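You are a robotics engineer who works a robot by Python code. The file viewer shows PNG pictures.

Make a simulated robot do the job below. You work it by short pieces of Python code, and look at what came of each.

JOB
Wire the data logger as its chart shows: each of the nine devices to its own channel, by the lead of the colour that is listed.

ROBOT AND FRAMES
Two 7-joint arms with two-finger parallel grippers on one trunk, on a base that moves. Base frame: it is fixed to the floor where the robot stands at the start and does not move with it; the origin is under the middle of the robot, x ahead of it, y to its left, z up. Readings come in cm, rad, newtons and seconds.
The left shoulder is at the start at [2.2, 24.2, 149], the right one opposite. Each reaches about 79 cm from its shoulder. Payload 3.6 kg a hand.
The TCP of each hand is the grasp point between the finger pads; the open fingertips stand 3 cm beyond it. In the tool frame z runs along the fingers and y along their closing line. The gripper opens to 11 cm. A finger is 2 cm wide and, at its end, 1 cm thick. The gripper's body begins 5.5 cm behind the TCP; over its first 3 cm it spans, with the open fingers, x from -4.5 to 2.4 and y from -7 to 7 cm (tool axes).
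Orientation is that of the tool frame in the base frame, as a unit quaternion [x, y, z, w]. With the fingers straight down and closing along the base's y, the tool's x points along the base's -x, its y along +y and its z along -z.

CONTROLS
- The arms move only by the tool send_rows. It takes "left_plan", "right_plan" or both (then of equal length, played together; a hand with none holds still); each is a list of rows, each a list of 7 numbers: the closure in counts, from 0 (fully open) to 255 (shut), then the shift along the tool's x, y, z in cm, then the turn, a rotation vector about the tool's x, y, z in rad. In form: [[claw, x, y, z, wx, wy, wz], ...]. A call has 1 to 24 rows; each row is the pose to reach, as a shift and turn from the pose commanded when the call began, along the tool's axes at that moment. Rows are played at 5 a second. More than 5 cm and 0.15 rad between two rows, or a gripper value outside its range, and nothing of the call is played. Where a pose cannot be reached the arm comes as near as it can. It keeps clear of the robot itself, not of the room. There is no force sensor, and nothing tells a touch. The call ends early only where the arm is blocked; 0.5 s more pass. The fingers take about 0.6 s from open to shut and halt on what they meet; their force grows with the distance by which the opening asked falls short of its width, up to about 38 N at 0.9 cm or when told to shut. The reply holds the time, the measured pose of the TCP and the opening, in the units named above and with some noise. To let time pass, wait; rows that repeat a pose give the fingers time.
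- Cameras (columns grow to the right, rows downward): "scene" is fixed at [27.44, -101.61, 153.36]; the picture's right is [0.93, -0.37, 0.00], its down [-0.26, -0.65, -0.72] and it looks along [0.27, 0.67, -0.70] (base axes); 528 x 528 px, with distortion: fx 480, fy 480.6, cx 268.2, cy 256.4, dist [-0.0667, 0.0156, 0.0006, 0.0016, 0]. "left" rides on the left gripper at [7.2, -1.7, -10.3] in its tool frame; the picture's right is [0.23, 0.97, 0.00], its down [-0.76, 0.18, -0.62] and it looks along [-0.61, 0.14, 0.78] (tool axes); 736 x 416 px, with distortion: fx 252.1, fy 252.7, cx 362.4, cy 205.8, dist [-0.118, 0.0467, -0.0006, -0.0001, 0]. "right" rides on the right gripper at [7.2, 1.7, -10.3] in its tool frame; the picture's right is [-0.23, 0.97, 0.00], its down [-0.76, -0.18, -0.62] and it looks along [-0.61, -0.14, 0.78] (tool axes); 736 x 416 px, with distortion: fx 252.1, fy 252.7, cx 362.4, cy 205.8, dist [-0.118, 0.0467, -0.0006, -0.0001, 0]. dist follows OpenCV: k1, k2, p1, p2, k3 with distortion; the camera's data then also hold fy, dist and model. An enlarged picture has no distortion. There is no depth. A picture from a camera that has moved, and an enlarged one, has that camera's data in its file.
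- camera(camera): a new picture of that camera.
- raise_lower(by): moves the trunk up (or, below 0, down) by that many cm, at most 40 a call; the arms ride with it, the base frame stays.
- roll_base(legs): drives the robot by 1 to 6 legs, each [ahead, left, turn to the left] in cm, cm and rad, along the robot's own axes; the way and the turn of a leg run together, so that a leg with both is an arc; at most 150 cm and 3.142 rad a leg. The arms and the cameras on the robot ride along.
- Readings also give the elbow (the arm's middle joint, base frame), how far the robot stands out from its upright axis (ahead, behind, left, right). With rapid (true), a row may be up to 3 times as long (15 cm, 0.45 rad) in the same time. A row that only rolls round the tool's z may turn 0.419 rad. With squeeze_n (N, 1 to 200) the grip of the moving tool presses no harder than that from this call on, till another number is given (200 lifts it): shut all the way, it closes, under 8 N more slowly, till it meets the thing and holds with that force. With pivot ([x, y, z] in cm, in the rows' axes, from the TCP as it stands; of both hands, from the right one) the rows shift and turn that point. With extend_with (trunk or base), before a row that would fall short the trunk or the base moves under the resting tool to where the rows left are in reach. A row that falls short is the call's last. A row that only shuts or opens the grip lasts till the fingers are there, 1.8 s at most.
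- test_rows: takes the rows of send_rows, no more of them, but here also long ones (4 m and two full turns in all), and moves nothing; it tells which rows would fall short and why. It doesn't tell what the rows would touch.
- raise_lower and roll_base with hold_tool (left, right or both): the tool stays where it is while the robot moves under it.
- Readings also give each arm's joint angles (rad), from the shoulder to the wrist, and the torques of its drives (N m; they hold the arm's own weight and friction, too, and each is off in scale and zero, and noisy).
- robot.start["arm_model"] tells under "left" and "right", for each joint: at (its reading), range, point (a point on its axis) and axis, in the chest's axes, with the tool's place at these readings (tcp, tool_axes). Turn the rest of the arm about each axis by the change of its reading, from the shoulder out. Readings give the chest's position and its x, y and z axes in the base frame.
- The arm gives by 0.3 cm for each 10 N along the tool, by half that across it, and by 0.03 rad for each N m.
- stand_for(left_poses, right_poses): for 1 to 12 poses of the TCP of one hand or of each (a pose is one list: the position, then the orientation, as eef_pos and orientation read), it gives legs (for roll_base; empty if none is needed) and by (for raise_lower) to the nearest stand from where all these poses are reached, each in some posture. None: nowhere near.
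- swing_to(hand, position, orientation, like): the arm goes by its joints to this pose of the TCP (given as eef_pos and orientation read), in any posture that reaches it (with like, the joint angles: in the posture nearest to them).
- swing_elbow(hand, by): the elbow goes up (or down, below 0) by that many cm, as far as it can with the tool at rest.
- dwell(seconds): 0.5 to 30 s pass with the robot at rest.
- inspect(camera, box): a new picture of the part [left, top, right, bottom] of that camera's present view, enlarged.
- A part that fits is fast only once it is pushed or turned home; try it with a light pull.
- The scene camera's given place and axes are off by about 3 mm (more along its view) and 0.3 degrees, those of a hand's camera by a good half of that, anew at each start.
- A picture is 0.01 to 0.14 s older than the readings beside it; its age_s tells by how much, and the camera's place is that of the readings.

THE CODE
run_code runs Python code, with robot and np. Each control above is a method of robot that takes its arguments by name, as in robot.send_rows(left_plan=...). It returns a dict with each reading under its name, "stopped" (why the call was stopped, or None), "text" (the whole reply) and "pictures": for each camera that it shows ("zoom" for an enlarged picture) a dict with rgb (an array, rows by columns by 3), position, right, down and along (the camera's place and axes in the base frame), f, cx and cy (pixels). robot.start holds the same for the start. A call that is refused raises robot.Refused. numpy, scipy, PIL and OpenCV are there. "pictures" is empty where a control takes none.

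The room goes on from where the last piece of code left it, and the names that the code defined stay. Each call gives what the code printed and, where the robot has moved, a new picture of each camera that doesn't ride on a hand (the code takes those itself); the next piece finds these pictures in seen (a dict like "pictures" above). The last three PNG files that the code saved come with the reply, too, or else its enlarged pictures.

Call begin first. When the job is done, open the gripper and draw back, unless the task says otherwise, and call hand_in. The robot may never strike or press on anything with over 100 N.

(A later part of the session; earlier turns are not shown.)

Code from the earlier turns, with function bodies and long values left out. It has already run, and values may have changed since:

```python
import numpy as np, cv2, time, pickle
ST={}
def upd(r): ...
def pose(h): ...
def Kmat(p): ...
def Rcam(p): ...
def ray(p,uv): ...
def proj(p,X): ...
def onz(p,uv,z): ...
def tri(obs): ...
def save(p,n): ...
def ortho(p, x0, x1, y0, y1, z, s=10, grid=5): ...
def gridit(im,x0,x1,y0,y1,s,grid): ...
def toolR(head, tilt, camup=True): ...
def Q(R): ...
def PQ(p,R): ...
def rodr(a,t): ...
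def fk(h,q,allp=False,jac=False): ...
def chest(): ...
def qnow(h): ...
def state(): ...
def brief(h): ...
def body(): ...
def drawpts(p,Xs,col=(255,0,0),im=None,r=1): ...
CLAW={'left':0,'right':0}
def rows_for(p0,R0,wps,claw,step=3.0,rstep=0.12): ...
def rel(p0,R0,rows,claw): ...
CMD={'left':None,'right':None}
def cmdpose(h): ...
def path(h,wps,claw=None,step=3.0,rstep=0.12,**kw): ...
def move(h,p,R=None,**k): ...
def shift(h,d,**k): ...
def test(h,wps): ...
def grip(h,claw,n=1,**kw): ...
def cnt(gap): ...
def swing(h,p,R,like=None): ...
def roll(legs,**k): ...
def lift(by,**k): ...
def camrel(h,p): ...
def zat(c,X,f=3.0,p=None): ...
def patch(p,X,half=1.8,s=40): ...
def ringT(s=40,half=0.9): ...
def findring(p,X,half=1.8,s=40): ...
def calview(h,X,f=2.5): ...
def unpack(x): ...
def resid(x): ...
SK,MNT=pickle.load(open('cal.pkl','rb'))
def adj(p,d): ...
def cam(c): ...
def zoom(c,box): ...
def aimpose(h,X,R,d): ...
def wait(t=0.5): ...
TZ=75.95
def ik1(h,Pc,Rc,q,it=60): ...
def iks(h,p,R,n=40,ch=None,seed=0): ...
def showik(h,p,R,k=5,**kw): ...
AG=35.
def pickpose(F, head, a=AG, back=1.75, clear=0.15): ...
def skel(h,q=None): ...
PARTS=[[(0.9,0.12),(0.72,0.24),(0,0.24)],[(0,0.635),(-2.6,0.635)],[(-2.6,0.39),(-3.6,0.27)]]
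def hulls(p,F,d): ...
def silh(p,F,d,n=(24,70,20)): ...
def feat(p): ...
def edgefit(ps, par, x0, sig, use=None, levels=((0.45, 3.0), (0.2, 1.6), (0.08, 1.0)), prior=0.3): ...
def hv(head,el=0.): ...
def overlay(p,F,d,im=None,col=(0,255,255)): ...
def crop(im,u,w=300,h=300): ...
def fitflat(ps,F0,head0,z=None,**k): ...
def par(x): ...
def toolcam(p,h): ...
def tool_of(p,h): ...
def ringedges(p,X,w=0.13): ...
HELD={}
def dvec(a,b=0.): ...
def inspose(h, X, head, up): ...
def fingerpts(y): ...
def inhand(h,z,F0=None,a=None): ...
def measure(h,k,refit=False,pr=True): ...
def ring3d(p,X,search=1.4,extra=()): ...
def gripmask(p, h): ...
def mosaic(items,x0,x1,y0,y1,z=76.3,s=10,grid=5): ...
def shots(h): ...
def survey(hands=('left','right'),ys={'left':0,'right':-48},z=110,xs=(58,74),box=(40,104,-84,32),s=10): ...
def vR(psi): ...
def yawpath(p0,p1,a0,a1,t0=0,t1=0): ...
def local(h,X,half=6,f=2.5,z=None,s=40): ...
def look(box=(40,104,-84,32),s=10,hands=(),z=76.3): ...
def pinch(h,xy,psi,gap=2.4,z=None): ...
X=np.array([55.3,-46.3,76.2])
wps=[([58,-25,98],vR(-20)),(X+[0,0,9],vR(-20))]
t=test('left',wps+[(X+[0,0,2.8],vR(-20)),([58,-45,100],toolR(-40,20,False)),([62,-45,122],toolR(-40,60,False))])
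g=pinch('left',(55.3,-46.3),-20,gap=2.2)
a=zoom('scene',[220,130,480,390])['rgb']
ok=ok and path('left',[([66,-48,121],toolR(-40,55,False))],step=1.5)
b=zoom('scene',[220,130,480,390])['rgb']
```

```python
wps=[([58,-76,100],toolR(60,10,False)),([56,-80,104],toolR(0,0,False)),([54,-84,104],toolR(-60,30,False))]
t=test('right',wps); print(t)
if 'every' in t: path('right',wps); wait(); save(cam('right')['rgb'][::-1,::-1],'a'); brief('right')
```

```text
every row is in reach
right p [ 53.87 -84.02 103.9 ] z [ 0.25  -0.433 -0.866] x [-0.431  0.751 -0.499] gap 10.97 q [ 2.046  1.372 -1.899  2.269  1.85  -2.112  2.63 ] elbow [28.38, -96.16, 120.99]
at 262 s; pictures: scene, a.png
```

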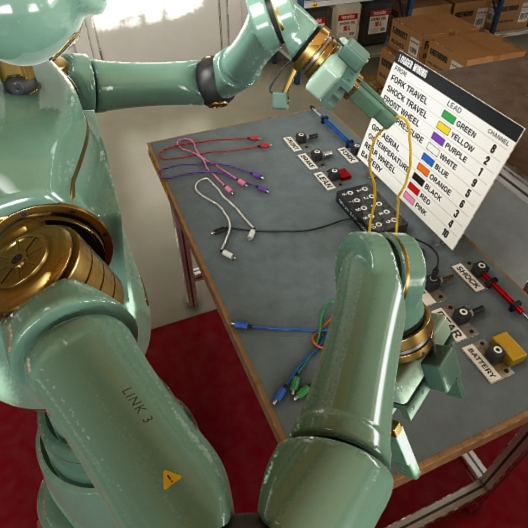

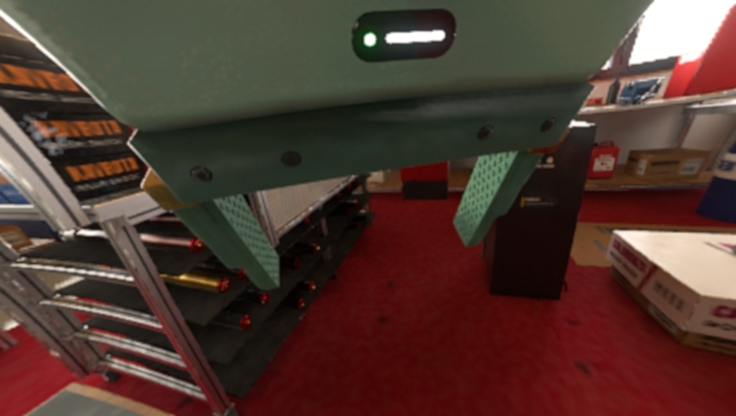

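```python
ok=move('left',[60,-48,126],toolR(-40,60,False)); print(ok)
roll([[0,-18,0]]); brief('left')
wps=[([51,-73,124],toolR(-40,55,False)),([53,-74,114],toolR(-40,45,False)),([61,-74,101],toolR(-40,35,False)),([75,-73,80.5],toolR(-35,20,False))]
t=test('left',wps); print(t)
```

```text
True
base [13.1, -59.58, -0.002] chest [18.1, -59.72, 119.72] [0.1419, 0.0002, 0.9899] travel [-30.7, 45.6] t 267.9
left p [ 59.96 -65.99 125.95] z [ 0.664 -0.556 -0.501] x [-0.382  0.324 -0.866] gap 0.25 q [ 1.593  0.157 -0.883  2.005  1.484 -1.972  1.468] elbow [51.12, -33.02, 117.1]
left hand would fall short: row 7 (row 7: joint 2 at its end (1 is at the shoulder); short by 3.7 cm and 0.035 rad; the last pose is in reach with the trunk moved by -15.0 cm; with extend_with the robot looks for a place from which the rows are in reach)
at 268 s; pictures: scene
```

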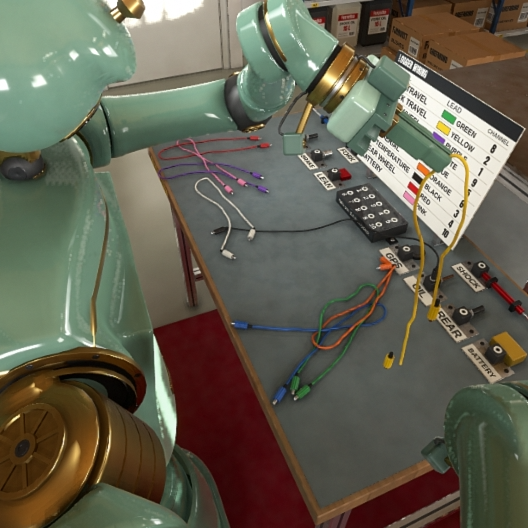

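```python
wait(3); save(zoom('scene',[350,270,470,390]),'a')
wps=[([51,-73,124],toolR(-40,55,False)),([53,-74,114],toolR(-40,45,False)),([60,-73,101],toolR(-40,40,False)),([73,-72,80.5],toolR(-35,35,False))]
t=test('left',wps); print(t)
```

```text
every row is in reach
at 275 s; pictures: scene, a.png
```

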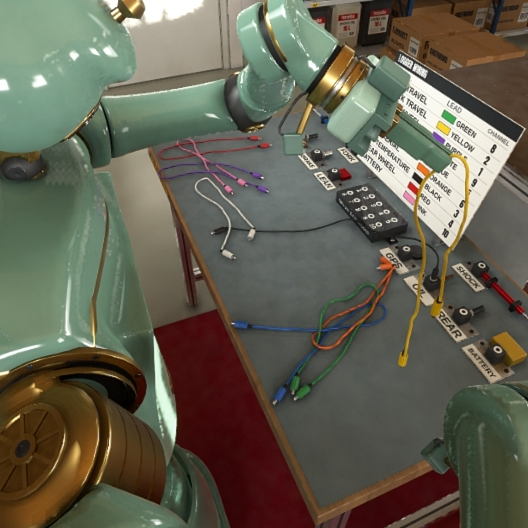

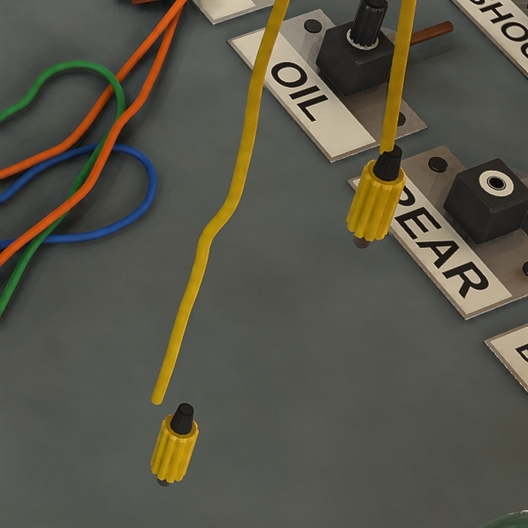

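```python
ok=path('left',[([54,-72,124],toolR(-40,55,False))],step=0.8); wait(2)
ok=ok and path('left',[([55,-73,114],toolR(-40,45,False)),([60,-73,101],toolR(-40,40,False)),([73,-72,80.5],toolR(-35,35,False))],step=1.2); wait(); print(ok)
if ok:
    grip('left',cnt(3)); P,R=cmdpose('left'); path('left',[(P-5*R[:,2]+[0,0,2],R),([60,-56,100],toolR(-20,10,False))])
wait(); brief('left')
```

```text
True
left p [ 60.04 -56.17 100.13] z [ 0.162 -0.057 -0.985] x [-0.924  0.341 -0.172] gap 3.05 q [ 1.484  0.358 -1.321  1.813  1.96  -2.094  1.749] elbow [49.78, -27.58, 112.91]
at 297 s; pictures: scene
```

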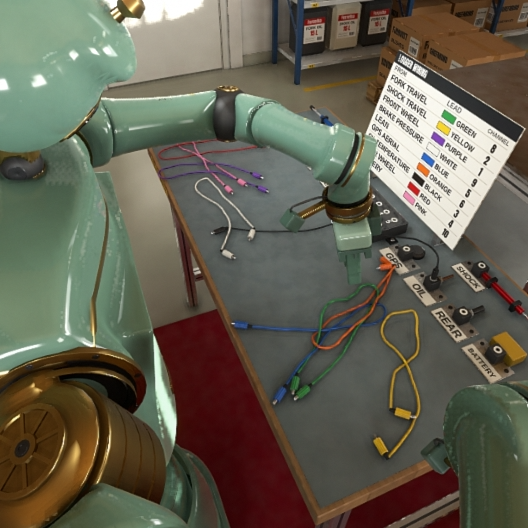

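```python
move('left',[62,-50,96],vR(0),claw=0); wait(); it=shots('left'); save(mosaic(it,52,86,-66,-34,s=22,grid=2),'a'); save(zoom('scene',[265,250,415,410]),'b')
```

```text
at 299 s; pictures: scene, a.png, b.png
```

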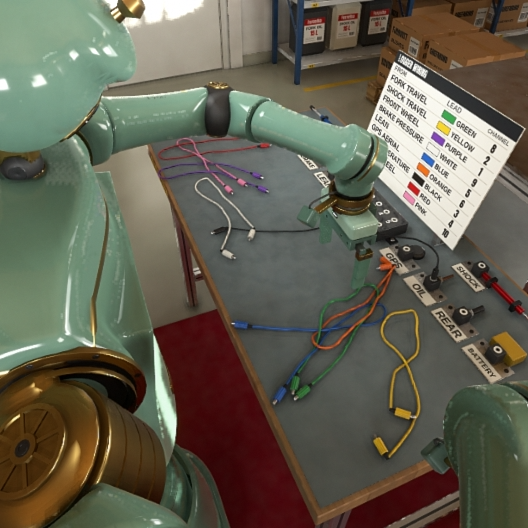

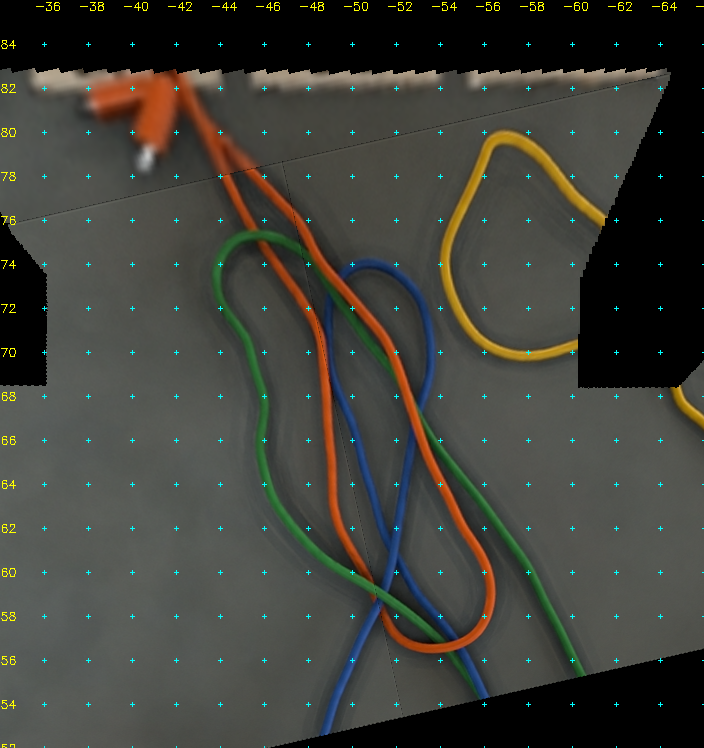

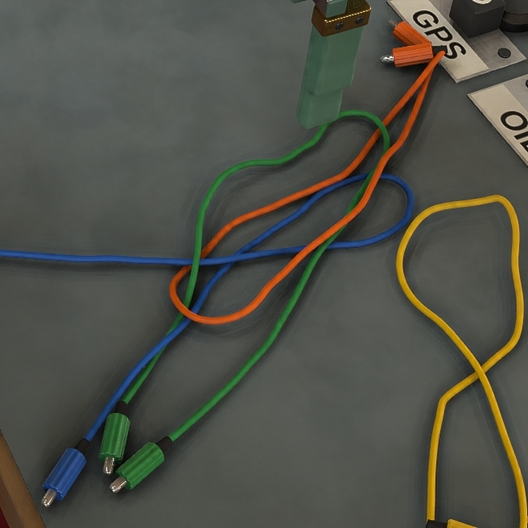

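```python
move('left',[58.7,-56.25,86],vR(0))
g=pinch('left',(58.7,-56.25),0,gap=1.8)
if g and g>0.15:
    ok=path('left',[([60,-55,88],None),([62,-52,100],toolR(-20,20,False))],step=1.5); wait(); print(ok)
    a=zoom('scene',[220,150,480,410])['rgb']
    ok=ok and path('left',[([64,-50,112],toolR(-25,35,False))],step=1.5); wait(); print(ok); brief('left')
    b=zoom('scene',[220,150,480,410])['rgb']; save(np.hstack([a,b]),'a')
```

```text
at [ 58.66 -56.21  79.37]
gap 0.3
True
True
left p [ 64.   -50.12 112.08] z [ 0.517 -0.241 -0.821] x [-0.745  0.346 -0.571] gap 0.26 q [ 1.538  0.613 -1.084  2.042  1.761 -1.951  1.499] elbow [46.7, -19.74, 115.98]
at 311 s; pictures: scene, a.png
```

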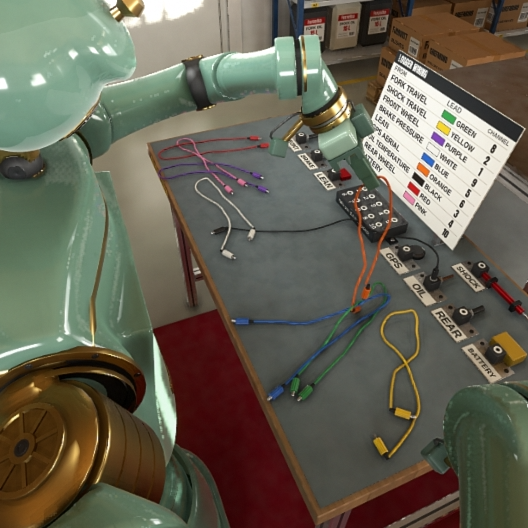

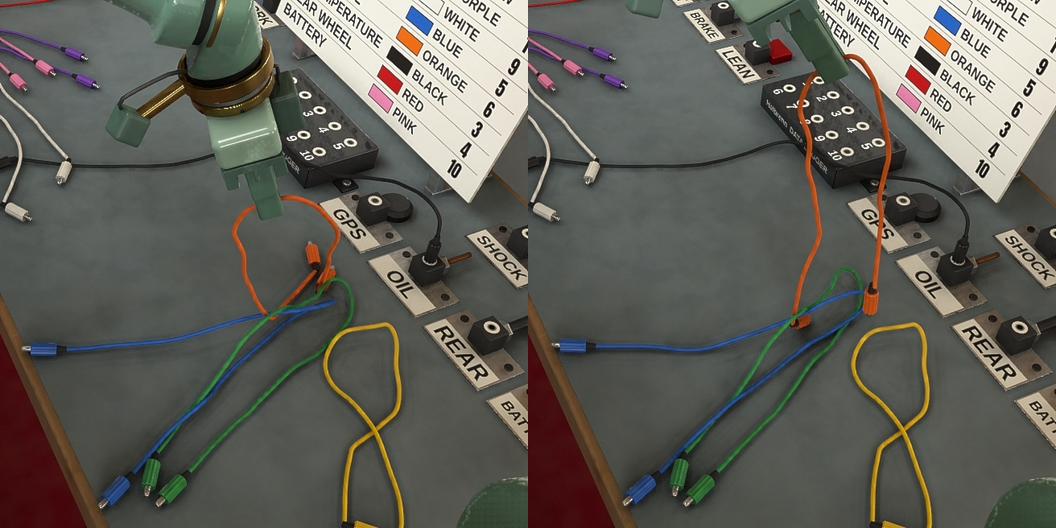

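```python
ok=path('left',[([64,-46,124],toolR(-25,50,False))],step=1.2); wait(2); print(ok)
save(zoom('scene',[220,150,480,410]),'a')
```

```text
True
at 320 s; pictures: scene, a.png
```

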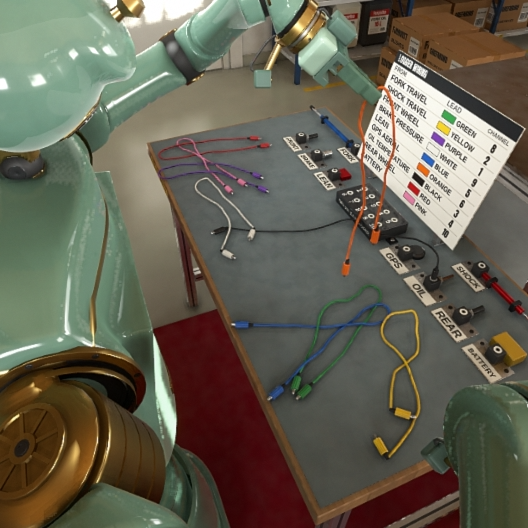

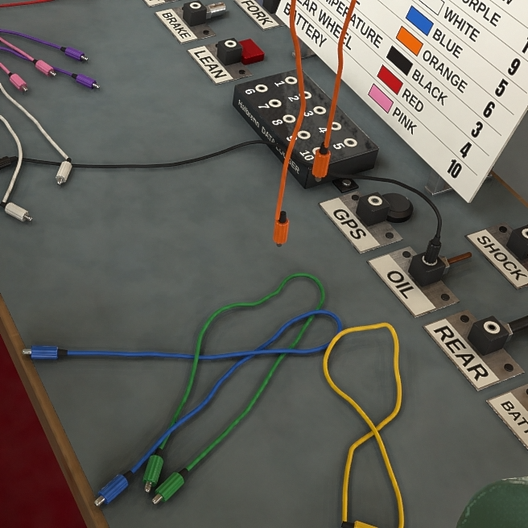

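```python
wps=[([54,-35,121],toolR(-10,45,False)),([56,-35,112],toolR(-10,40,False)),([63,-33,99],toolR(0,30,False)),([77,-30,82],toolR(0,20,False)),([77,-30,79.8],toolR(0,20,False))]
t=test('left',wps); print(t)
if 'every' in t:
    ok=path('left',wps[:1],step=0.9); wait(2)
    ok=ok and path('left',wps[1:],step=1.3); wait()
    if ok:
        grip('left',cnt(3)); P,R=cmdpose('left'); path('left',[(P-5*R[:,2]+[0,0,2],R),([62,-42,96],vR(0))],claw=cnt(3)); grip('left',0)
    wait(); brief('left'); it=shots('left'); save(mosaic(it,52,86,-66,-22,s=18,grid=2),'a')
```

```text
every row is in reach
left p [ 62.03 -42.02  96.27] z [ 0.    -0.002 -1.   ] x [-1.  0. -0.] gap 10.96 q [ 1.421  0.675 -1.309  1.768  2.066 -2.08   1.761] elbow [45.63, -18.52, 112.05]
at 343 s; pictures: scene, a.png
```

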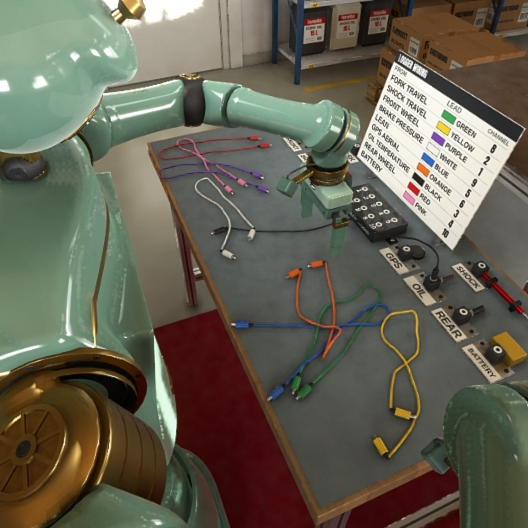

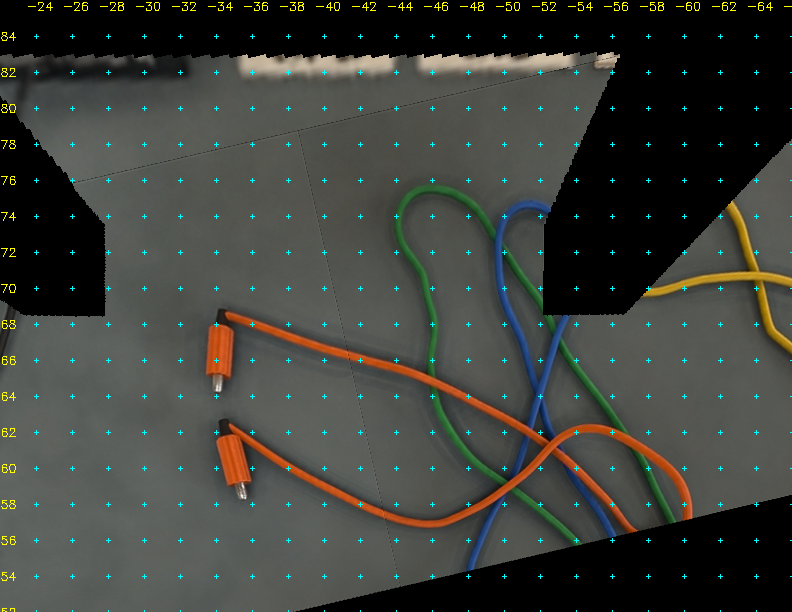

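```python
X=np.array([76,-24,76.2]); print(move('left',[72,-23,90],vR(0))); wait(); zz,im=local('left',X,half=8,f=1.8,s=28); save(im,'a'); brief('left')
```

```text
True
left p [ 72.   -23.07  90.  ] z [ 0.    -0.002 -1.   ] x [-1.  0. -0.] gap 10.96 q [ 1.29   0.717 -1.115  1.084  1.827 -1.904  0.911] elbow [43.59, -17.36, 109.89]
at 346 s; pictures: scene, a.png
```

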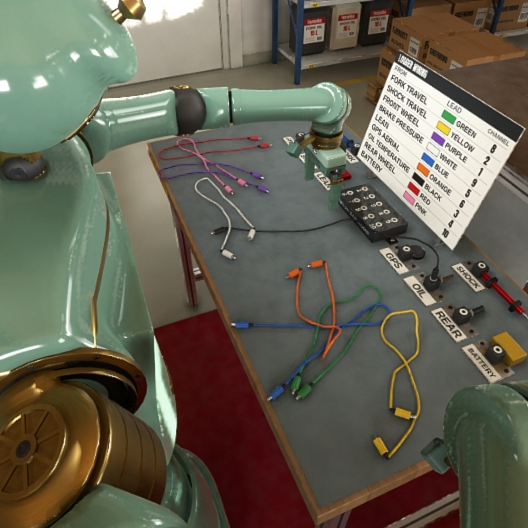

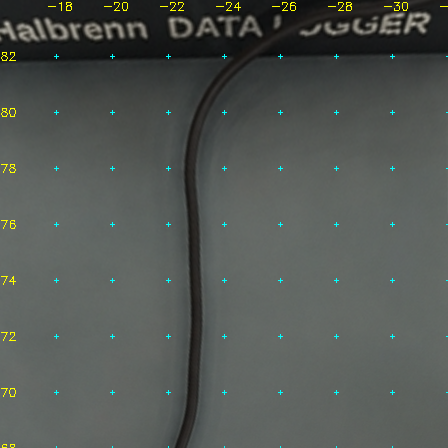

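```python
g=pinch('left',(74,-22.9),0,gap=2.2)
if g and g>0.15:
    wps=[([72,-25,88],None),([62,-38,89],None),([55,-46,85],vR(-20)),([55,-46,80.2],vR(-20))]
    t=test('left',wps); print(t)
    if 'every' in t:
        ok=path('left',wps,step=1.5); wait(); 
        if ok: grip('left',cnt(3)); path('left',[([55,-46,88],None),([58,-30,100],vR(0))])
wait(); save(zoom('scene',[190,170,470,450]),'a')
```

```text
at [ 74.04 -23.1   79.16]
gap 0.3
every row is in reach
at 361 s; pictures: scene, a.png
```

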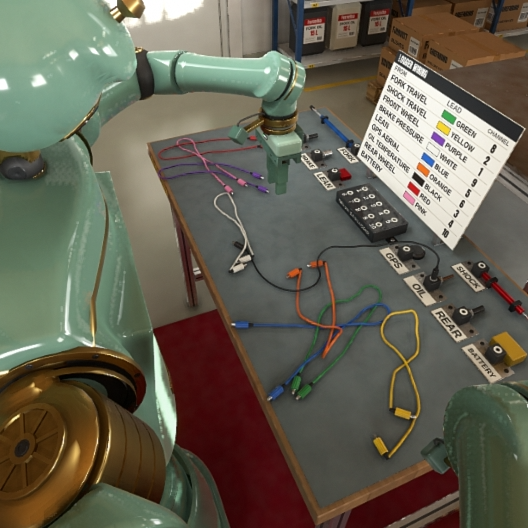

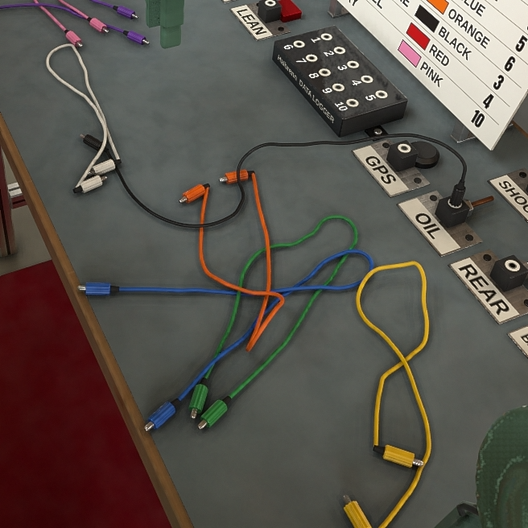

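```python
it=[]
for P in ([56,-30,100],[70,-40,100]):
    move('left',P,vR(0),claw=0); wait(); it+=shots('left')
save(mosaic(it,44,92,-60,-6,s=16),'a'); save(zat('left',[84,-43,80],2.5)['rgb'][::-1,::-1],'b')
```

```text
at 364 s; pictures: scene, a.png, b.png
```

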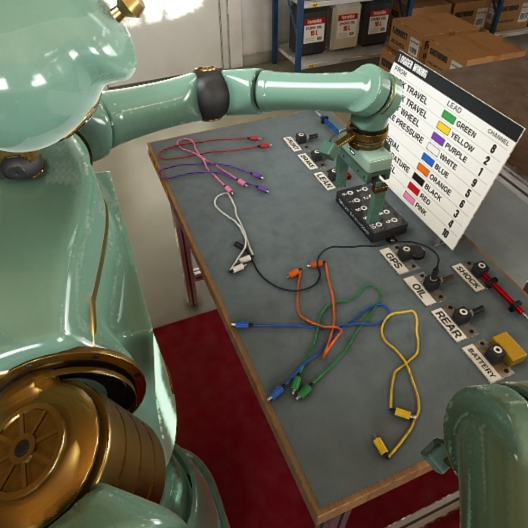

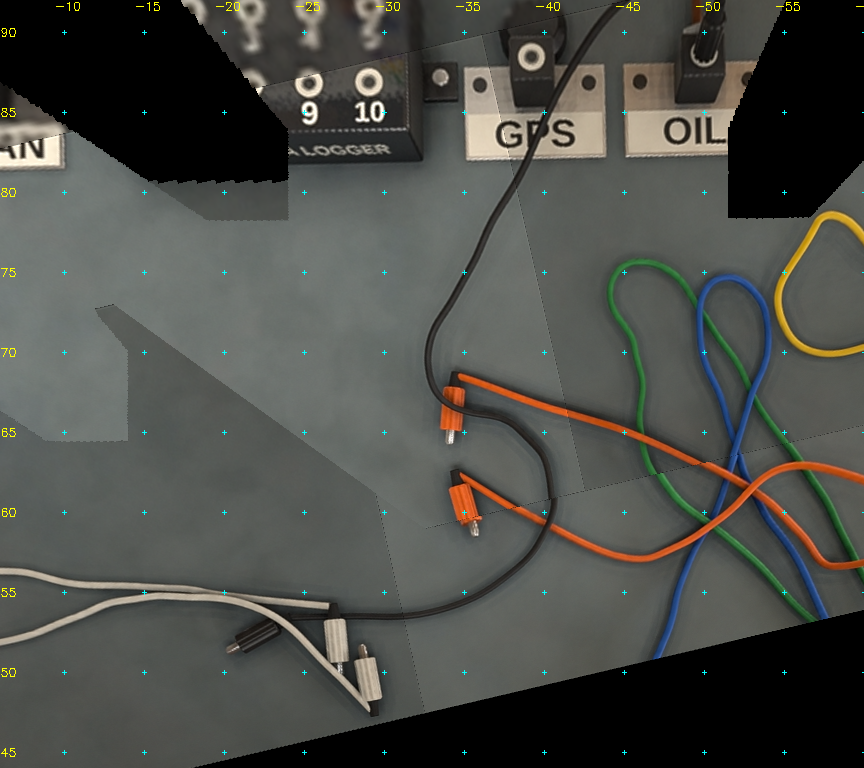

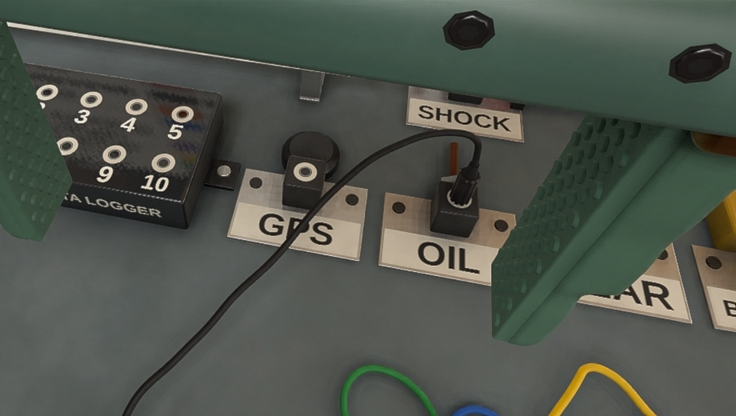

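```python
lib16=r'''
TPL=0.72
def ok_rows(h,wps):
    t=test(h,wps)
    if 'every row' not in t: print(h,t); return False
    return True
def go(h,wps,**k):
    return ok_rows(h,wps) and path(h,wps,**k)
def hoverpick(h,F,head,via=(),a=AG,gap=3.0,up=3.0):
    p,R=pickpose(F,head,a,back=1.5,clear=0)
    wps=list(via)+[(p+[0,0,up+4],R),(p+[0,0,up],R)]
    if not ok_rows(h,wps+[(p,R)]): return None
    if not path(h,wps,claw=cnt(gap)): return None
    wait(); z=zat(h,np.r_[F[:2],TZ+.6]-1.3*hv(head),3.0)
    F2,h2,s=fitflat([z],F,head); F2,h2,s=fitflat([z],F2,h2); print('fit',F2,round(h2,1),round(s,2),'elbow',ST[h+'_elbow'],'q',qnow(h))
    return F2,h2,overlay(z,F2,hv(h2))
def dopick(h,F,head,a=AG,back=1.5):
    p,R=pickpose(F,head,a,back=back,clear=0)
    if not move(h,p+[0,0,0.7],R,step=1.5): return None
    wait(); z=zat(h,F-hv(head),3.5); Pt,Rt=tool_of(z,h); e=Pt-(p+[0,0,.7])
    F,head,s=fitflat([z],F,head,levels=((0.25,2.0),(0.1,1.0)))
    p,R=pickpose(F,head,a,back=back,clear=-0.22); pc=p-np.array([e[0],e[1],0.6*e[2]])
    move(h,pc,R,step=0.5); wait(); zc=pose(h)[0][2]-(p[2]+0.22)
    g=grip(h,255); wait(); zc2=pose(h)[0][2]-(p[2]+0.22)
    shift(h,[0,0,2.5],step=1.2); wait()
    d=dvec(a); tv=np.array([d[2],0,-d[0]])
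    HELD[h]=dict(F=np.array([-1.,0,3])+d*(back+0.05)+tv*TPL,a=a)
    Pt,Rt=pose(h); z=zat(h,Pt+Rt@(HELD[h]['F']-0.7*d),4.5)
    Fh,dh,s=inhand(h,z); ds=(Fh-HELD[h]['F'])@d; HELD[h]['F']=Fh
    print('corner z %.2f %.2f gap %.2f/%.2f inhand'%(zc,zc2,g,ST[h+'_finger_gap']),Fh,'ds %.2f score %.2f'%(ds,s))
    return crop(overlay(toolcam(z,h),Fh,d),(368,208),400,416)
def align(h,k,head,via=(),ups=(0.7,0.22)):
    p,R=inspose(h,SK[k],head,1.5); wps=list(via)+[(p+[0,0,1.5]-1.5*hv(head),R),(p,R)]
    if not ok_rows(h,wps+[(p-[0,0,3.2],R)]): return None
    if not path(h,wps,step=2.2): return None
    ims=[]; z,tip,Y,im=measure(h,k,True); ims.append(im)
    for up in ups:
        T=SK[k] if Y is None else Y; d=T+[0,0,up]-tip
        if np.abs(d[:2]).max()>0.6: print('too far off'); return np.hstack(ims)
        shift(h,d,step=1); z,tip,Y,im=measure(h,k); ims.append(im)
    LAST[h]=(tip,Y); print('elbow',ST[h+'_elbow'],'q',qnow(h))
    return np.hstack(ims)
LAST={}
def tipz(h,k):
    P,R=pose(h); t=P+R@(HELD[h]['F']+0.9*dvec(HELD[h]['a'])); return t-SK[k],P-cmdpose2(h)[0]
def cmdpose2(h): return CMD[h] if CMD[h] is not None else pose(h)
def nudge(h,d):
    # small step from the commanded pose, also under load
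    p,R=cmdpose2(h); d=np.array(d,float); n=max(1,int(np.ceil(np.linalg.norm(d)/0.3)))
    r=upd(robot.send_rows(**{h+'_plan':rel(p,R,[(p+d*i/n,R) for i in range(1,n+1)],CLAW[h])})); CMD[h]=(p+d,R)
    if r['stopped']: print('STOP',r['stopped'])
    return not r['stopped']
def snap(h,k):
    z=zat(h,SK[k]+[0,0,.5],5.5); return crop(overlay(toolcam(z,h),HELD[h]['F'],dvec(HELD[h]['a'])),(368,208),330,330)
def push(h,k):
    tip,Y=LAST[h]; T=SK[k] if Y is None else Y; e=T-tip; ims=[]
    t,g0=tipz(h,k); nudge(h,[e[0],e[1],0]); 
    nudge(h,[0,0,e[2]-0.38]); wait(); t,g=tipz(h,k); print('enter',t,'give',g-g0); ims.append(snap(h,k))
    if t[2]>-0.1 or (g-g0)[2]>0.33:
        print('not in'); return False,np.hstack(ims)
    seated=False
    for dz in (0.6,0.3,0.25,0.2,0.2):
        if not nudge(h,[0,0,-dz]): break
        wait(); t,g=tipz(h,k); print('push',t,'give',g-g0,'gap',ST[h+'_finger_gap'])
        if t[2]<-0.8 and (g-g0)[2]>0.45: seated=True; break
    ims.append(snap(h,k))
    nudge(h,[0,0,(g-g0)[2]+0.22]); wait(); t2,g2=tipz(h,k); print('pull',t2,'give',g2-g0); ims.append(snap(h,k))
    nudge(h,[(g2-g0)[0],(g2-g0)[1],-0.22])
    return seated and t2[2]<-0.75,np.hstack(ims)
def release(h,k,gap=2.1,back=5):
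    grip(h,cnt(gap)); P,R=cmdpose2(h); move(h,P-back*R[:,2],step=1.3); wait()
    return zat(h,SK[k]+[0,0,2],3)['rgb'][::-1,::-1]
'''
open('lib16.py','w').write(lib16); exec(lib16)
go('left',[([58,-22,102],vR(0))]); go('right',[([56,-90,104],vR(0))])
roll([[6,34,0]]); brief('left'); brief('right')
```

```text
base [19.05, -25.43, -0.004] chest [23.94, -25.74, 119.79] [0.1414, -0.0013, 0.99] travel [-30.7, 45.6] t 370.9
left p [ 64.25  11.97 102.15] z [-0.004 -0.002 -1.   ] x [-1.    -0.004  0.004] gap 11.0 q [ 1.422  1.204 -1.162  1.861  2.264 -2.152  1.384] elbow [39.36, 26.93, 116.21]
right p [ 62.16 -55.83 104.12] z [ 0.     0.002 -1.   ] x [-1.  0.  0.] gap 10.97 q [ 1.934  1.115 -1.717  2.026  2.302 -1.918  1.522] elbow [42.07, -76.69, 122.19]
at 371 s; pictures: scene
```

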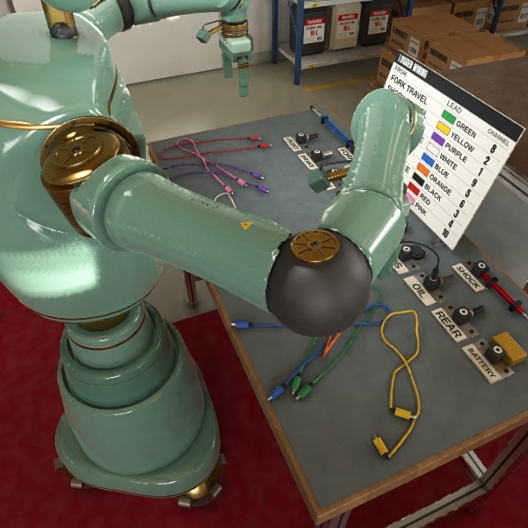

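```python
r=hoverpick('right',np.array([59.4,-35.4,76.58]),197,via=[([62,-40,95],toolR(10,-15,False))])
if r: F,hd,im=r; save(im,'a')
```

```text
right right hand would fall short: row 4, 5, 6 (row 4: joint 5 at its end (1 is at the shoulder); short by 2.5 cm and 0.175 rad; the last pose is in reach with the trunk moved by -10.0 cm; with extend_with the robot looks for a place from which the rows are in reach)
at 371 s; pictures: scene
```

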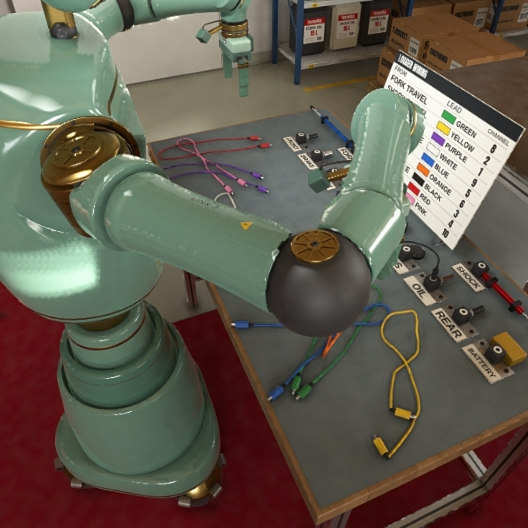

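```python
def bestm(h,p,R,n=14,**k):
    s=[o for o in iks(h,p,R,n=n,**k) if o[1][5]<0 and o[2][2]>90]
    return (s[0][0],s[0][1]) if s else (-1,None)
t0=time.time()
for h,pts_ in (('right',[(52,-28),(60,-35),(68,-30),(55,-60),(66,-55)]),('left',[(52,-28),(60,-35),(60,-10)])):
    for xy in pts_:
        row=''
        for hd_ in range(-180,180,30):
            m,q=bestm(h,*pickpose([*xy,76.6],hd_)); row+=' %4d:%4.1f/%4.1f'%(hd_,m,q[6] if q is not None else 0)
        print(h,xy,row)
print(time.time()-t0)
```

```text
right (52, -28)  -180: 0.1/ 1.6 -150:-1.0/ 0.0 -120:-1.0/ 0.0  -90:-1.0/ 0.0  -60: 0.0/-0.1  -30: 0.2/-1.2    0: 0.4/-0.3   30: 0.4/-1.3   60: 0.4/-2.3   90: 0.0/ 1.2  120: 0.0/ 1.4  150: 0.4/ 2.2
right (60, -35)  -180:-1.0/ 0.0 -150:-1.0/ 0.0 -120:-1.0/ 0.0  -90: 0.0/ 1.0  -60: 0.1/-0.7  -30: 0.4/-0.5    0: 0.5/-0.7   30: 0.4/-1.6   60: 0.6/-2.4   90: 0.0/ 1.4  120: 0.5/ 2.2  150: 0.2/ 2.0
right (68, -30)  -180:-1.0/ 0.0 -150:-1.0/ 0.0 -120:-1.0/ 0.0  -90:-1.0/ 0.0  -60: 0.1/ 0.1  -30: 0.4/-0.4    0: 0.7/-1.2   30: 0.6/-1.5   60: 0.5/-2.5   90: 0.5/ 2.3  120: 0.4/ 1.8  150:-1.0/ 0.0
right (55, -60)  -180: 0.2/ 0.3 -150: 0.1/ 1.3 -120: 0.2/-0.2  -90: 0.0/ 1.1  -60: 0.3/-0.2  -30: 0.3/-2.2    0: 0.3/-2.6   30: 0.5/-0.5   60:-1.0/ 0.0   90: 0.2/ 2.4  120: 0.2/ 1.0  150: 0.3/ 0.7
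right (66, -55)  -180:-1.0/ 0.0 -150:-1.0/ 0.0 -120: 0.1/-0.0  -90: 0.3/-0.4  -60: 0.4/-0.4  -30: 0.5/-1.4    0: 0.5/-2.5   30: 0.7/-1.4   60: 0.1/ 1.5   90: 0.5/ 2.2  120:-1.0/ 0.0  150:-1.0/ 0.0
left (52, -28)  -180: 0.1/ 1.5 -150: 0.4/ 2.2 -120: 0.0/ 1.4  -90: 0.3/-0.9  -60: 0.4/-2.3  -30: 0.4/-1.1    0: 0.4/-0.3   30: 0.1/-1.1   60:-1.0/ 0.0   90:-1.0/ 0.0  120:-1.0/ 0.0  150:-1.0/ 0.0
left (60, -35)  -180:-1.0/ 0.0 -150:-1.0/ 0.0 -120: 0.3/ 2.1  -90: 0.0/ 1.5  -60: 0.6/-2.4  -30: 0.7/-1.5    0: 0.3/-0.9   30:-1.0/ 0.0   60:-1.0/ 0.0   90:-1.0/ 0.0  120:-1.0/ 0.0  150:-1.0/ 0.0
left (60, -10)  -180:-1.0/ 0.0 -150: 0.1/ 1.0 -120: 0.4/ 2.2  -90: 0.0/ 1.4  -60: 0.6/-1.1  -30: 0.4/-1.3    0: 0.4/-1.3   30: 0.6/-0.7   60: 0.1/-1.1   90: 0.0/-0.2  120: 0.1/ 1.1  150:-1.0/ 0.0
17.368364572525024
at 371 s; pictures: none, as the robot has not moved
```

```python
lib17=r'''
def hovertop(h,F,head,psi,via=(),gap=2.8):
    c=np.r_[F[:2],TZ+.63]-1.3*hv(head); R=vR(psi)
    wps=list(via)+[(c+[0,0,9],R),(c+[0,0,5.5],R)]
    if not ok_rows(h,wps+[(c+[0,0,2.5],R)]): return None
    if not path(h,wps,claw=cnt(gap)): return None
    wait(); z=zat(h,c,3.0)
    F2,h2,s=fitflat([z],F,head); F2,h2,s=fitflat([z],F2,h2); print('fit',F2,round(h2,1),round(s,2),'q',qnow(h))
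    return F2,h2,overlay(z,F2,hv(h2))
def restage(h,F,head,psi,to,dpsi,lift=2.5,via=(),drop=True):
    c=F-1.3*hv(head); e=pose(h)[0]-cmdpose(h)[0]; zt=TZ+3.17-np.clip(e[2],-.15,.3)
    path(h,[([c[0],c[1],zt+1.8],vR(psi)),([c[0],c[1],zt],vR(psi))],step=1.2); g=grip(h,255); print('gap',g)
    if not 0.95<g<1.45: return False
    head2=head+dpsi; c2=np.r_[to[:2],0]-1.3*hv(head2)
    pts=[np.array([c[0],c[1],zt+lift])]+[np.array(v,float) for v in via]+[np.array([c2[0],c2[1],zt+lift])]
    L=np.r_[0,np.cumsum([np.linalg.norm(b-a)+1e-3 for a,b in zip(pts,pts[1:])])]; ps=psi+dpsi*L/L[-1]
    wps=[(pts[0],vR(psi))]
    for i in range(len(pts)-1): wps+=yawpath(pts[i],pts[i+1],ps[i],ps[i+1])
    if not go(h,wps,step=2.0,rstep=0.14): return False
    if not drop: return True
    e=pose(h)[0]-cmdpose(h)[0]
    move(h,[c2[0],c2[1],TZ+3.17-np.clip(e[2],-.15,.3)],step=1.0); wait(); grip(h,cnt(3)); shift(h,[0,0,5]); return True
'''
open('lib17.py','w').write(lib17); exec(lib17)
r=hovertop('right',np.array([59.4,-35.4,76.58]),197,17,via=[([60,-40,95],vR(10))])
if r: F,hd,im=r; save(im,'a')
```

```text
fit [ 59.315 -35.317  76.58 ] 195.6 0.79 q [ 1.419  0.473 -1.805  1.801  1.67  -1.527  1.562]
at 374 s; pictures: scene, a.png
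```

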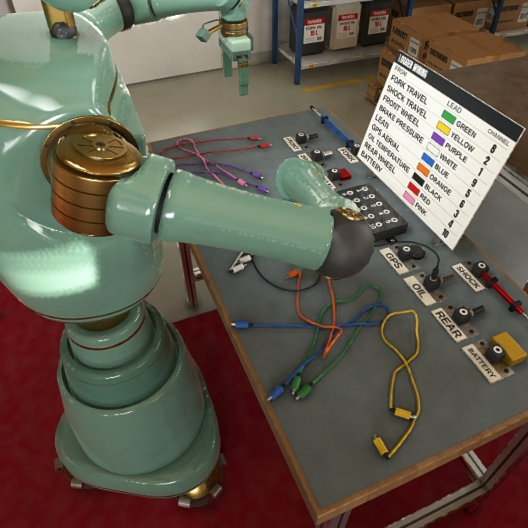

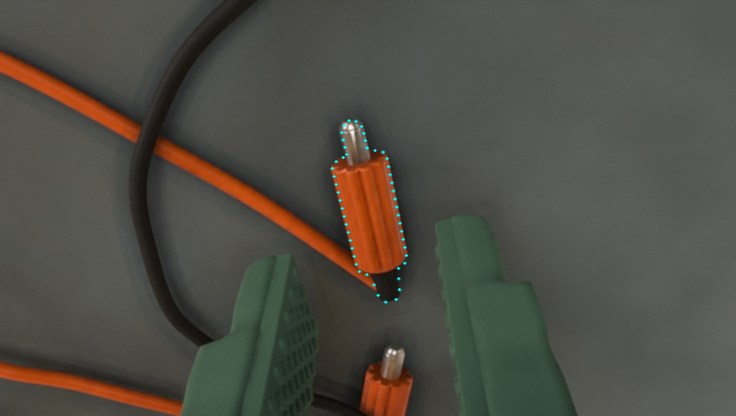

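```python
print(bestm('right',*pickpose([64,-20,76.6],125)), bestm('right',[64,-21,80],vR(-50)))
grip('right',cnt(1.95))
ok=restage('right',F+0.2*hv(hd),hd,hd-180,(64,-20),128-hd); print(ok); brief('right')
if ok:
    r=hoverpick('right',np.array([64,-20.2,76.58]),128)
    if r: F,hd,im=r; save(im,'a')
```

```text
(0.2876660167015773, array([ 0.897, -0.114, -0.467,  0.614,  1.833, -2.012,  1.919])) (0.33566976202742427, array([ 0.889, -0.066, -1.075,  1.274,  1.342, -2.111,  2.642]))
gap 1.16
True
right p [ 64.72 -20.98  84.19] z [ 0.004 -0.002 -1.   ] x [-0.618  0.786 -0.004] gap 3.08 q [ 1.463  0.009 -1.782  1.319  1.831 -1.559  2.726] elbow [56.22, -47.22, 110.94]
fit [ 64.42  -20.341  76.58 ] 103.5 0.8 elbow [52.57, -49.49, 102.35] q [ 1.124  0.077 -1.304  0.723  2.512 -1.689  1.826]
at 387 s; pictures: scene, a.png
```

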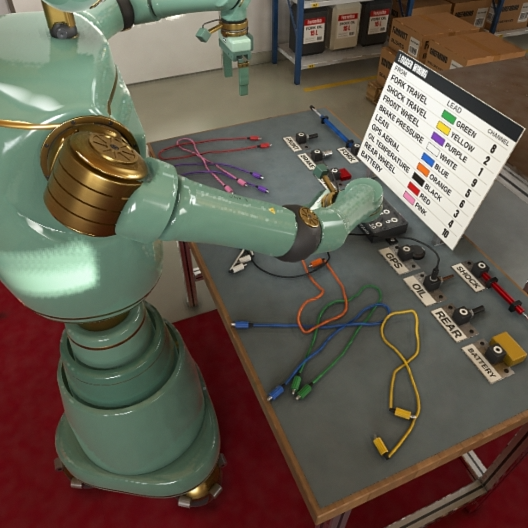

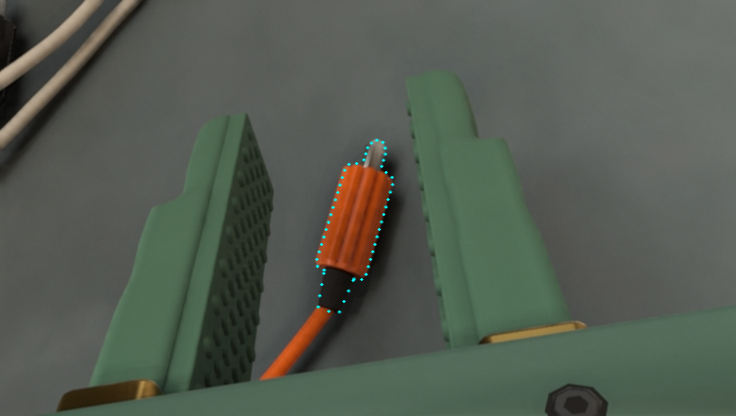

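```python
p,R=pickpose(F,hd,back=1.5,clear=0)
if ok_rows('right',[(p+[0,0,2],R),(p,R)]):
    im=dopick('right',F,hd); save(im,'a'); brief('right')
```

```text
corner z 0.04 0.01 gap 1.17/1.16 inhand [ 0.407 -0.027  3.754] ds -0.13 score 0.50
right p [ 65.1  -23.62  80.78] z [-0.192  0.795 -0.575] x [-0.13   0.561  0.818] gap 1.16 q [ 0.983  0.358 -1.3    1.241  2.197 -1.093  2.049] elbow [49.09, -58.31, 99.65]
at 392 s; pictures: scene, a.png
```

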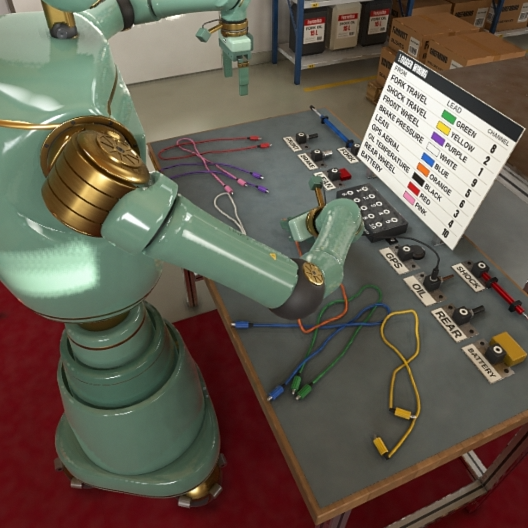

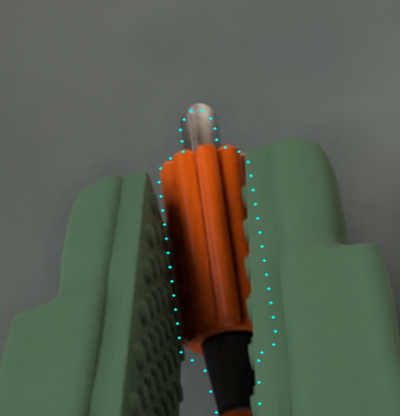

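```python
PARTS[1]=[(0,0.5),(-0.1,0.635),(-2.5,0.635),(-2.6,0.55)]
open('lib8.py','a').write('\nPARTS[1]=[(0,0.5),(-0.1,0.635),(-2.5,0.635),(-2.6,0.55)]\n')
via=[([67,-25,87],toolR(103,35,True)),([70,-24,90],toolR(-60,0,False)),([75,-21,89],toolR(-10,25,False))]
im=align('right',6,8,via)
if im is not None: save(im,'a')
```

```text
inhand [0.469 0.009 3.842] 0.49
tip-map [0.065 0.094 1.622] tip-ring [0.026 0.11  1.657] 72 763.42 tool-cmd [0.065 0.067 0.228]
tip-map [0.028 0.019 0.749] tip-ring [-0.038  0.027  0.733] 72 763.94 tool-cmd [0.043 0.1   0.307]
tip-map [ 0.093 -0.023  0.071] tip-ring [ 0.057 -0.03   0.119] 61 763.28 tool-cmd [0.073 0.083 0.143]
elbow [53.53, -38.56, 109.1] q [ 1.377 -0.283 -1.801  0.602  1.189 -1.007  1.363]
at 400 s; pictures: scene, a.png
```

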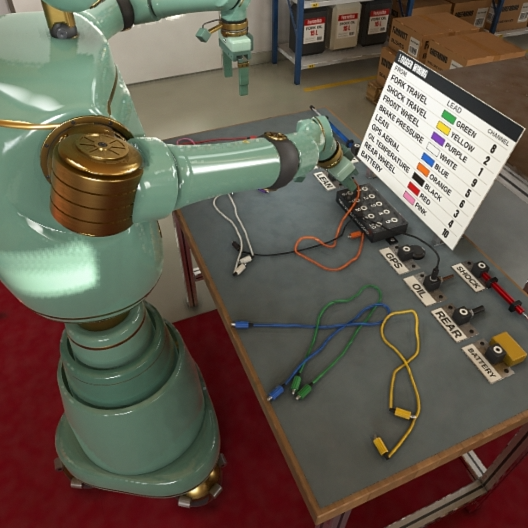

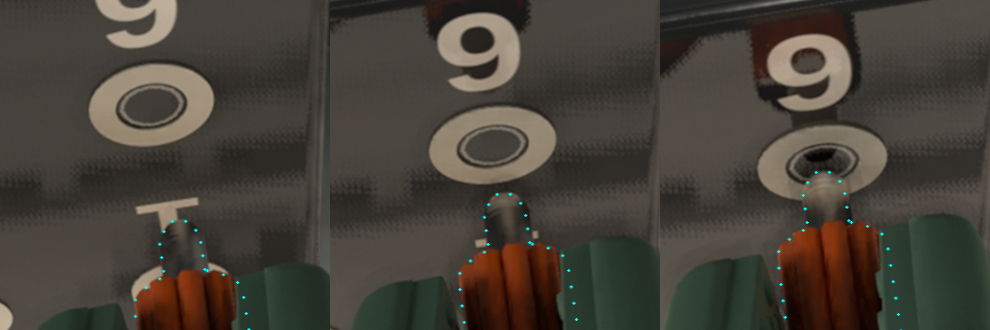

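```python
ok,im=push('right',6); print(ok); save(im,'a')
```

```text
enter [-0.001  0.113 -0.345] give [0.037 0.05  0.049]
push [-0.009  0.066 -0.605] give [0.027 0.03  0.389] gap 1.16
push [ 0.001 -0.004 -0.965] give [ 0.037 -0.04   0.329] gap 1.16
push [-0.06  -0.002 -0.977] give [-0.043 -0.04   0.559] gap 1.16
pull [-0.058  0.003 -0.966] give [ 0.007 -0.05  -0.19 ]
True
at 407 s; pictures: scene, a.png
```

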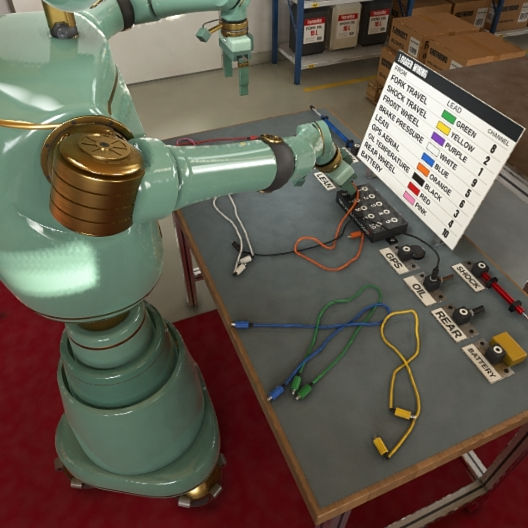

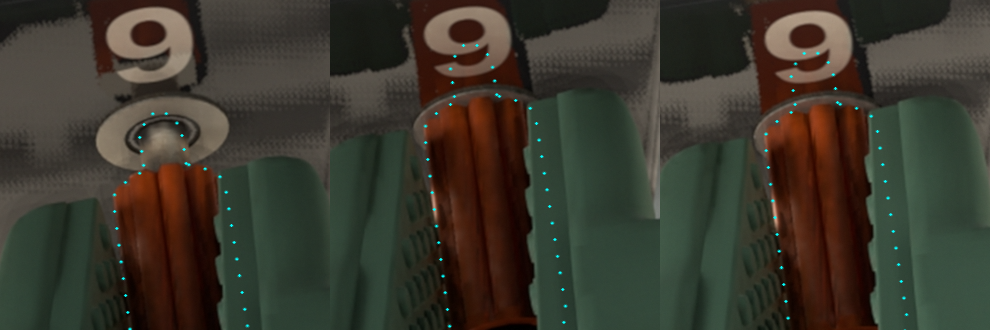

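```python
a=release('right',6); save(a,'a')
P,R=cmdpose('right'); go('right',[(P-4*R[:,2]+[0,0,4],R),([66,-30,100],vR(0))]); grip('right',0); wait()
it=shots('right'); save(mosaic(it,54,92,-54,-8,s=18),'b')
```

```text
at 413 s; pictures: scene, a.png, b.png
```

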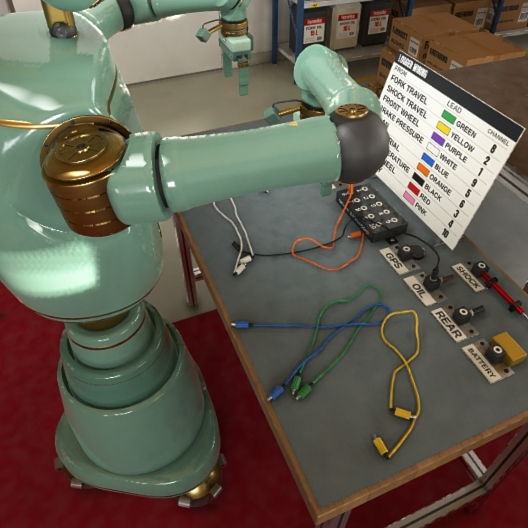

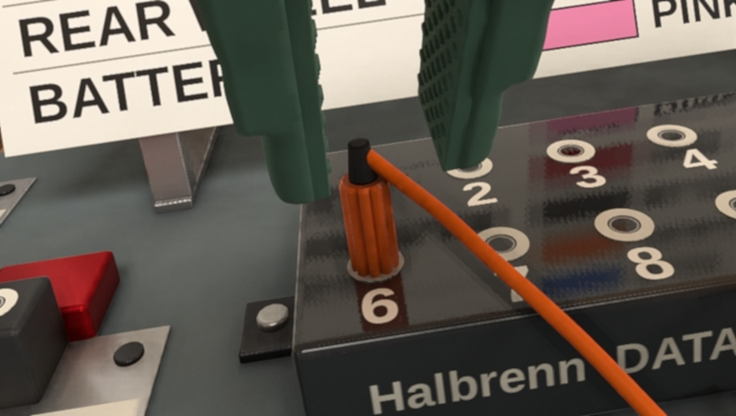

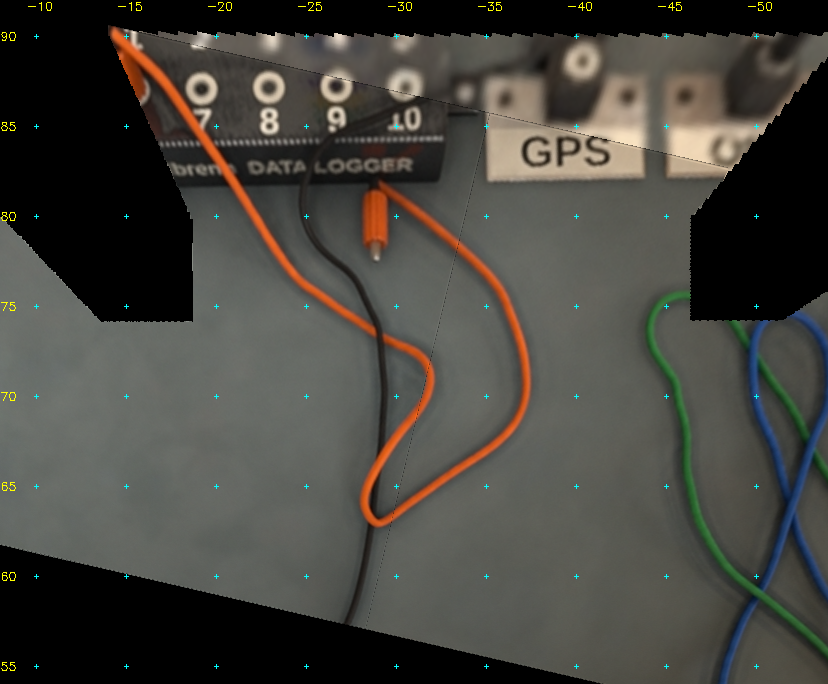

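```python
go('right',[([69.5,-29.3,86],vR(0))],claw=cnt(5)); wait(); zz,im=local('right',np.array([70,-29.3,76.3]),half=5,f=2.2); save(im,'a')
```

```text
at 415 s; pictures: scene, a.png
```

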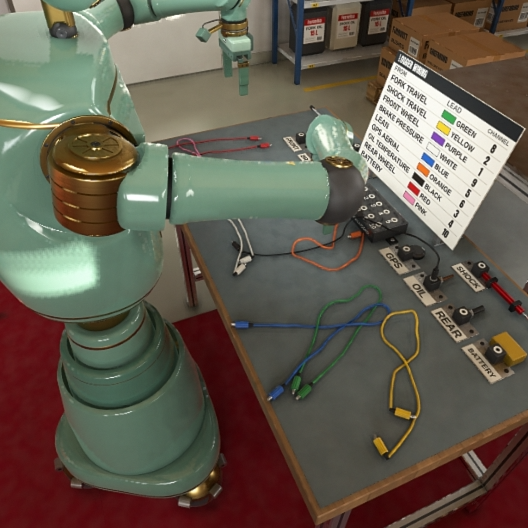

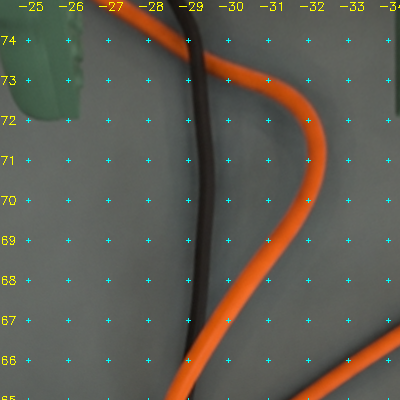

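```python
g=pinch('right',(70.9,-29.35),0,gap=1.5)
if g and g>0.15:
    ok=go('right',[([69,-30,90],None),([68,-32,101],toolR(10,15,False)),([69,-38,108],toolR(15,25,False))],step=1.3); wait(1.5); brief('right')
go('left',[([58,-8,98],toolR(-70,25,False))]); wait(); save(cam('left')['rgb'][::-1,::-1],'a')
```

```text
at [ 70.88 -29.27  79.17]
gap 0.21
right p [ 68.96 -37.78 108.27] z [ 0.41   0.105 -0.906] x [-0.875 -0.235 -0.423] gap 0.21 q [ 1.899  0.675 -1.595  2.012  1.857 -1.665  1.609] elbow [51.69, -67.07, 123.89]
at 431 s; pictures: scene, a.png
```

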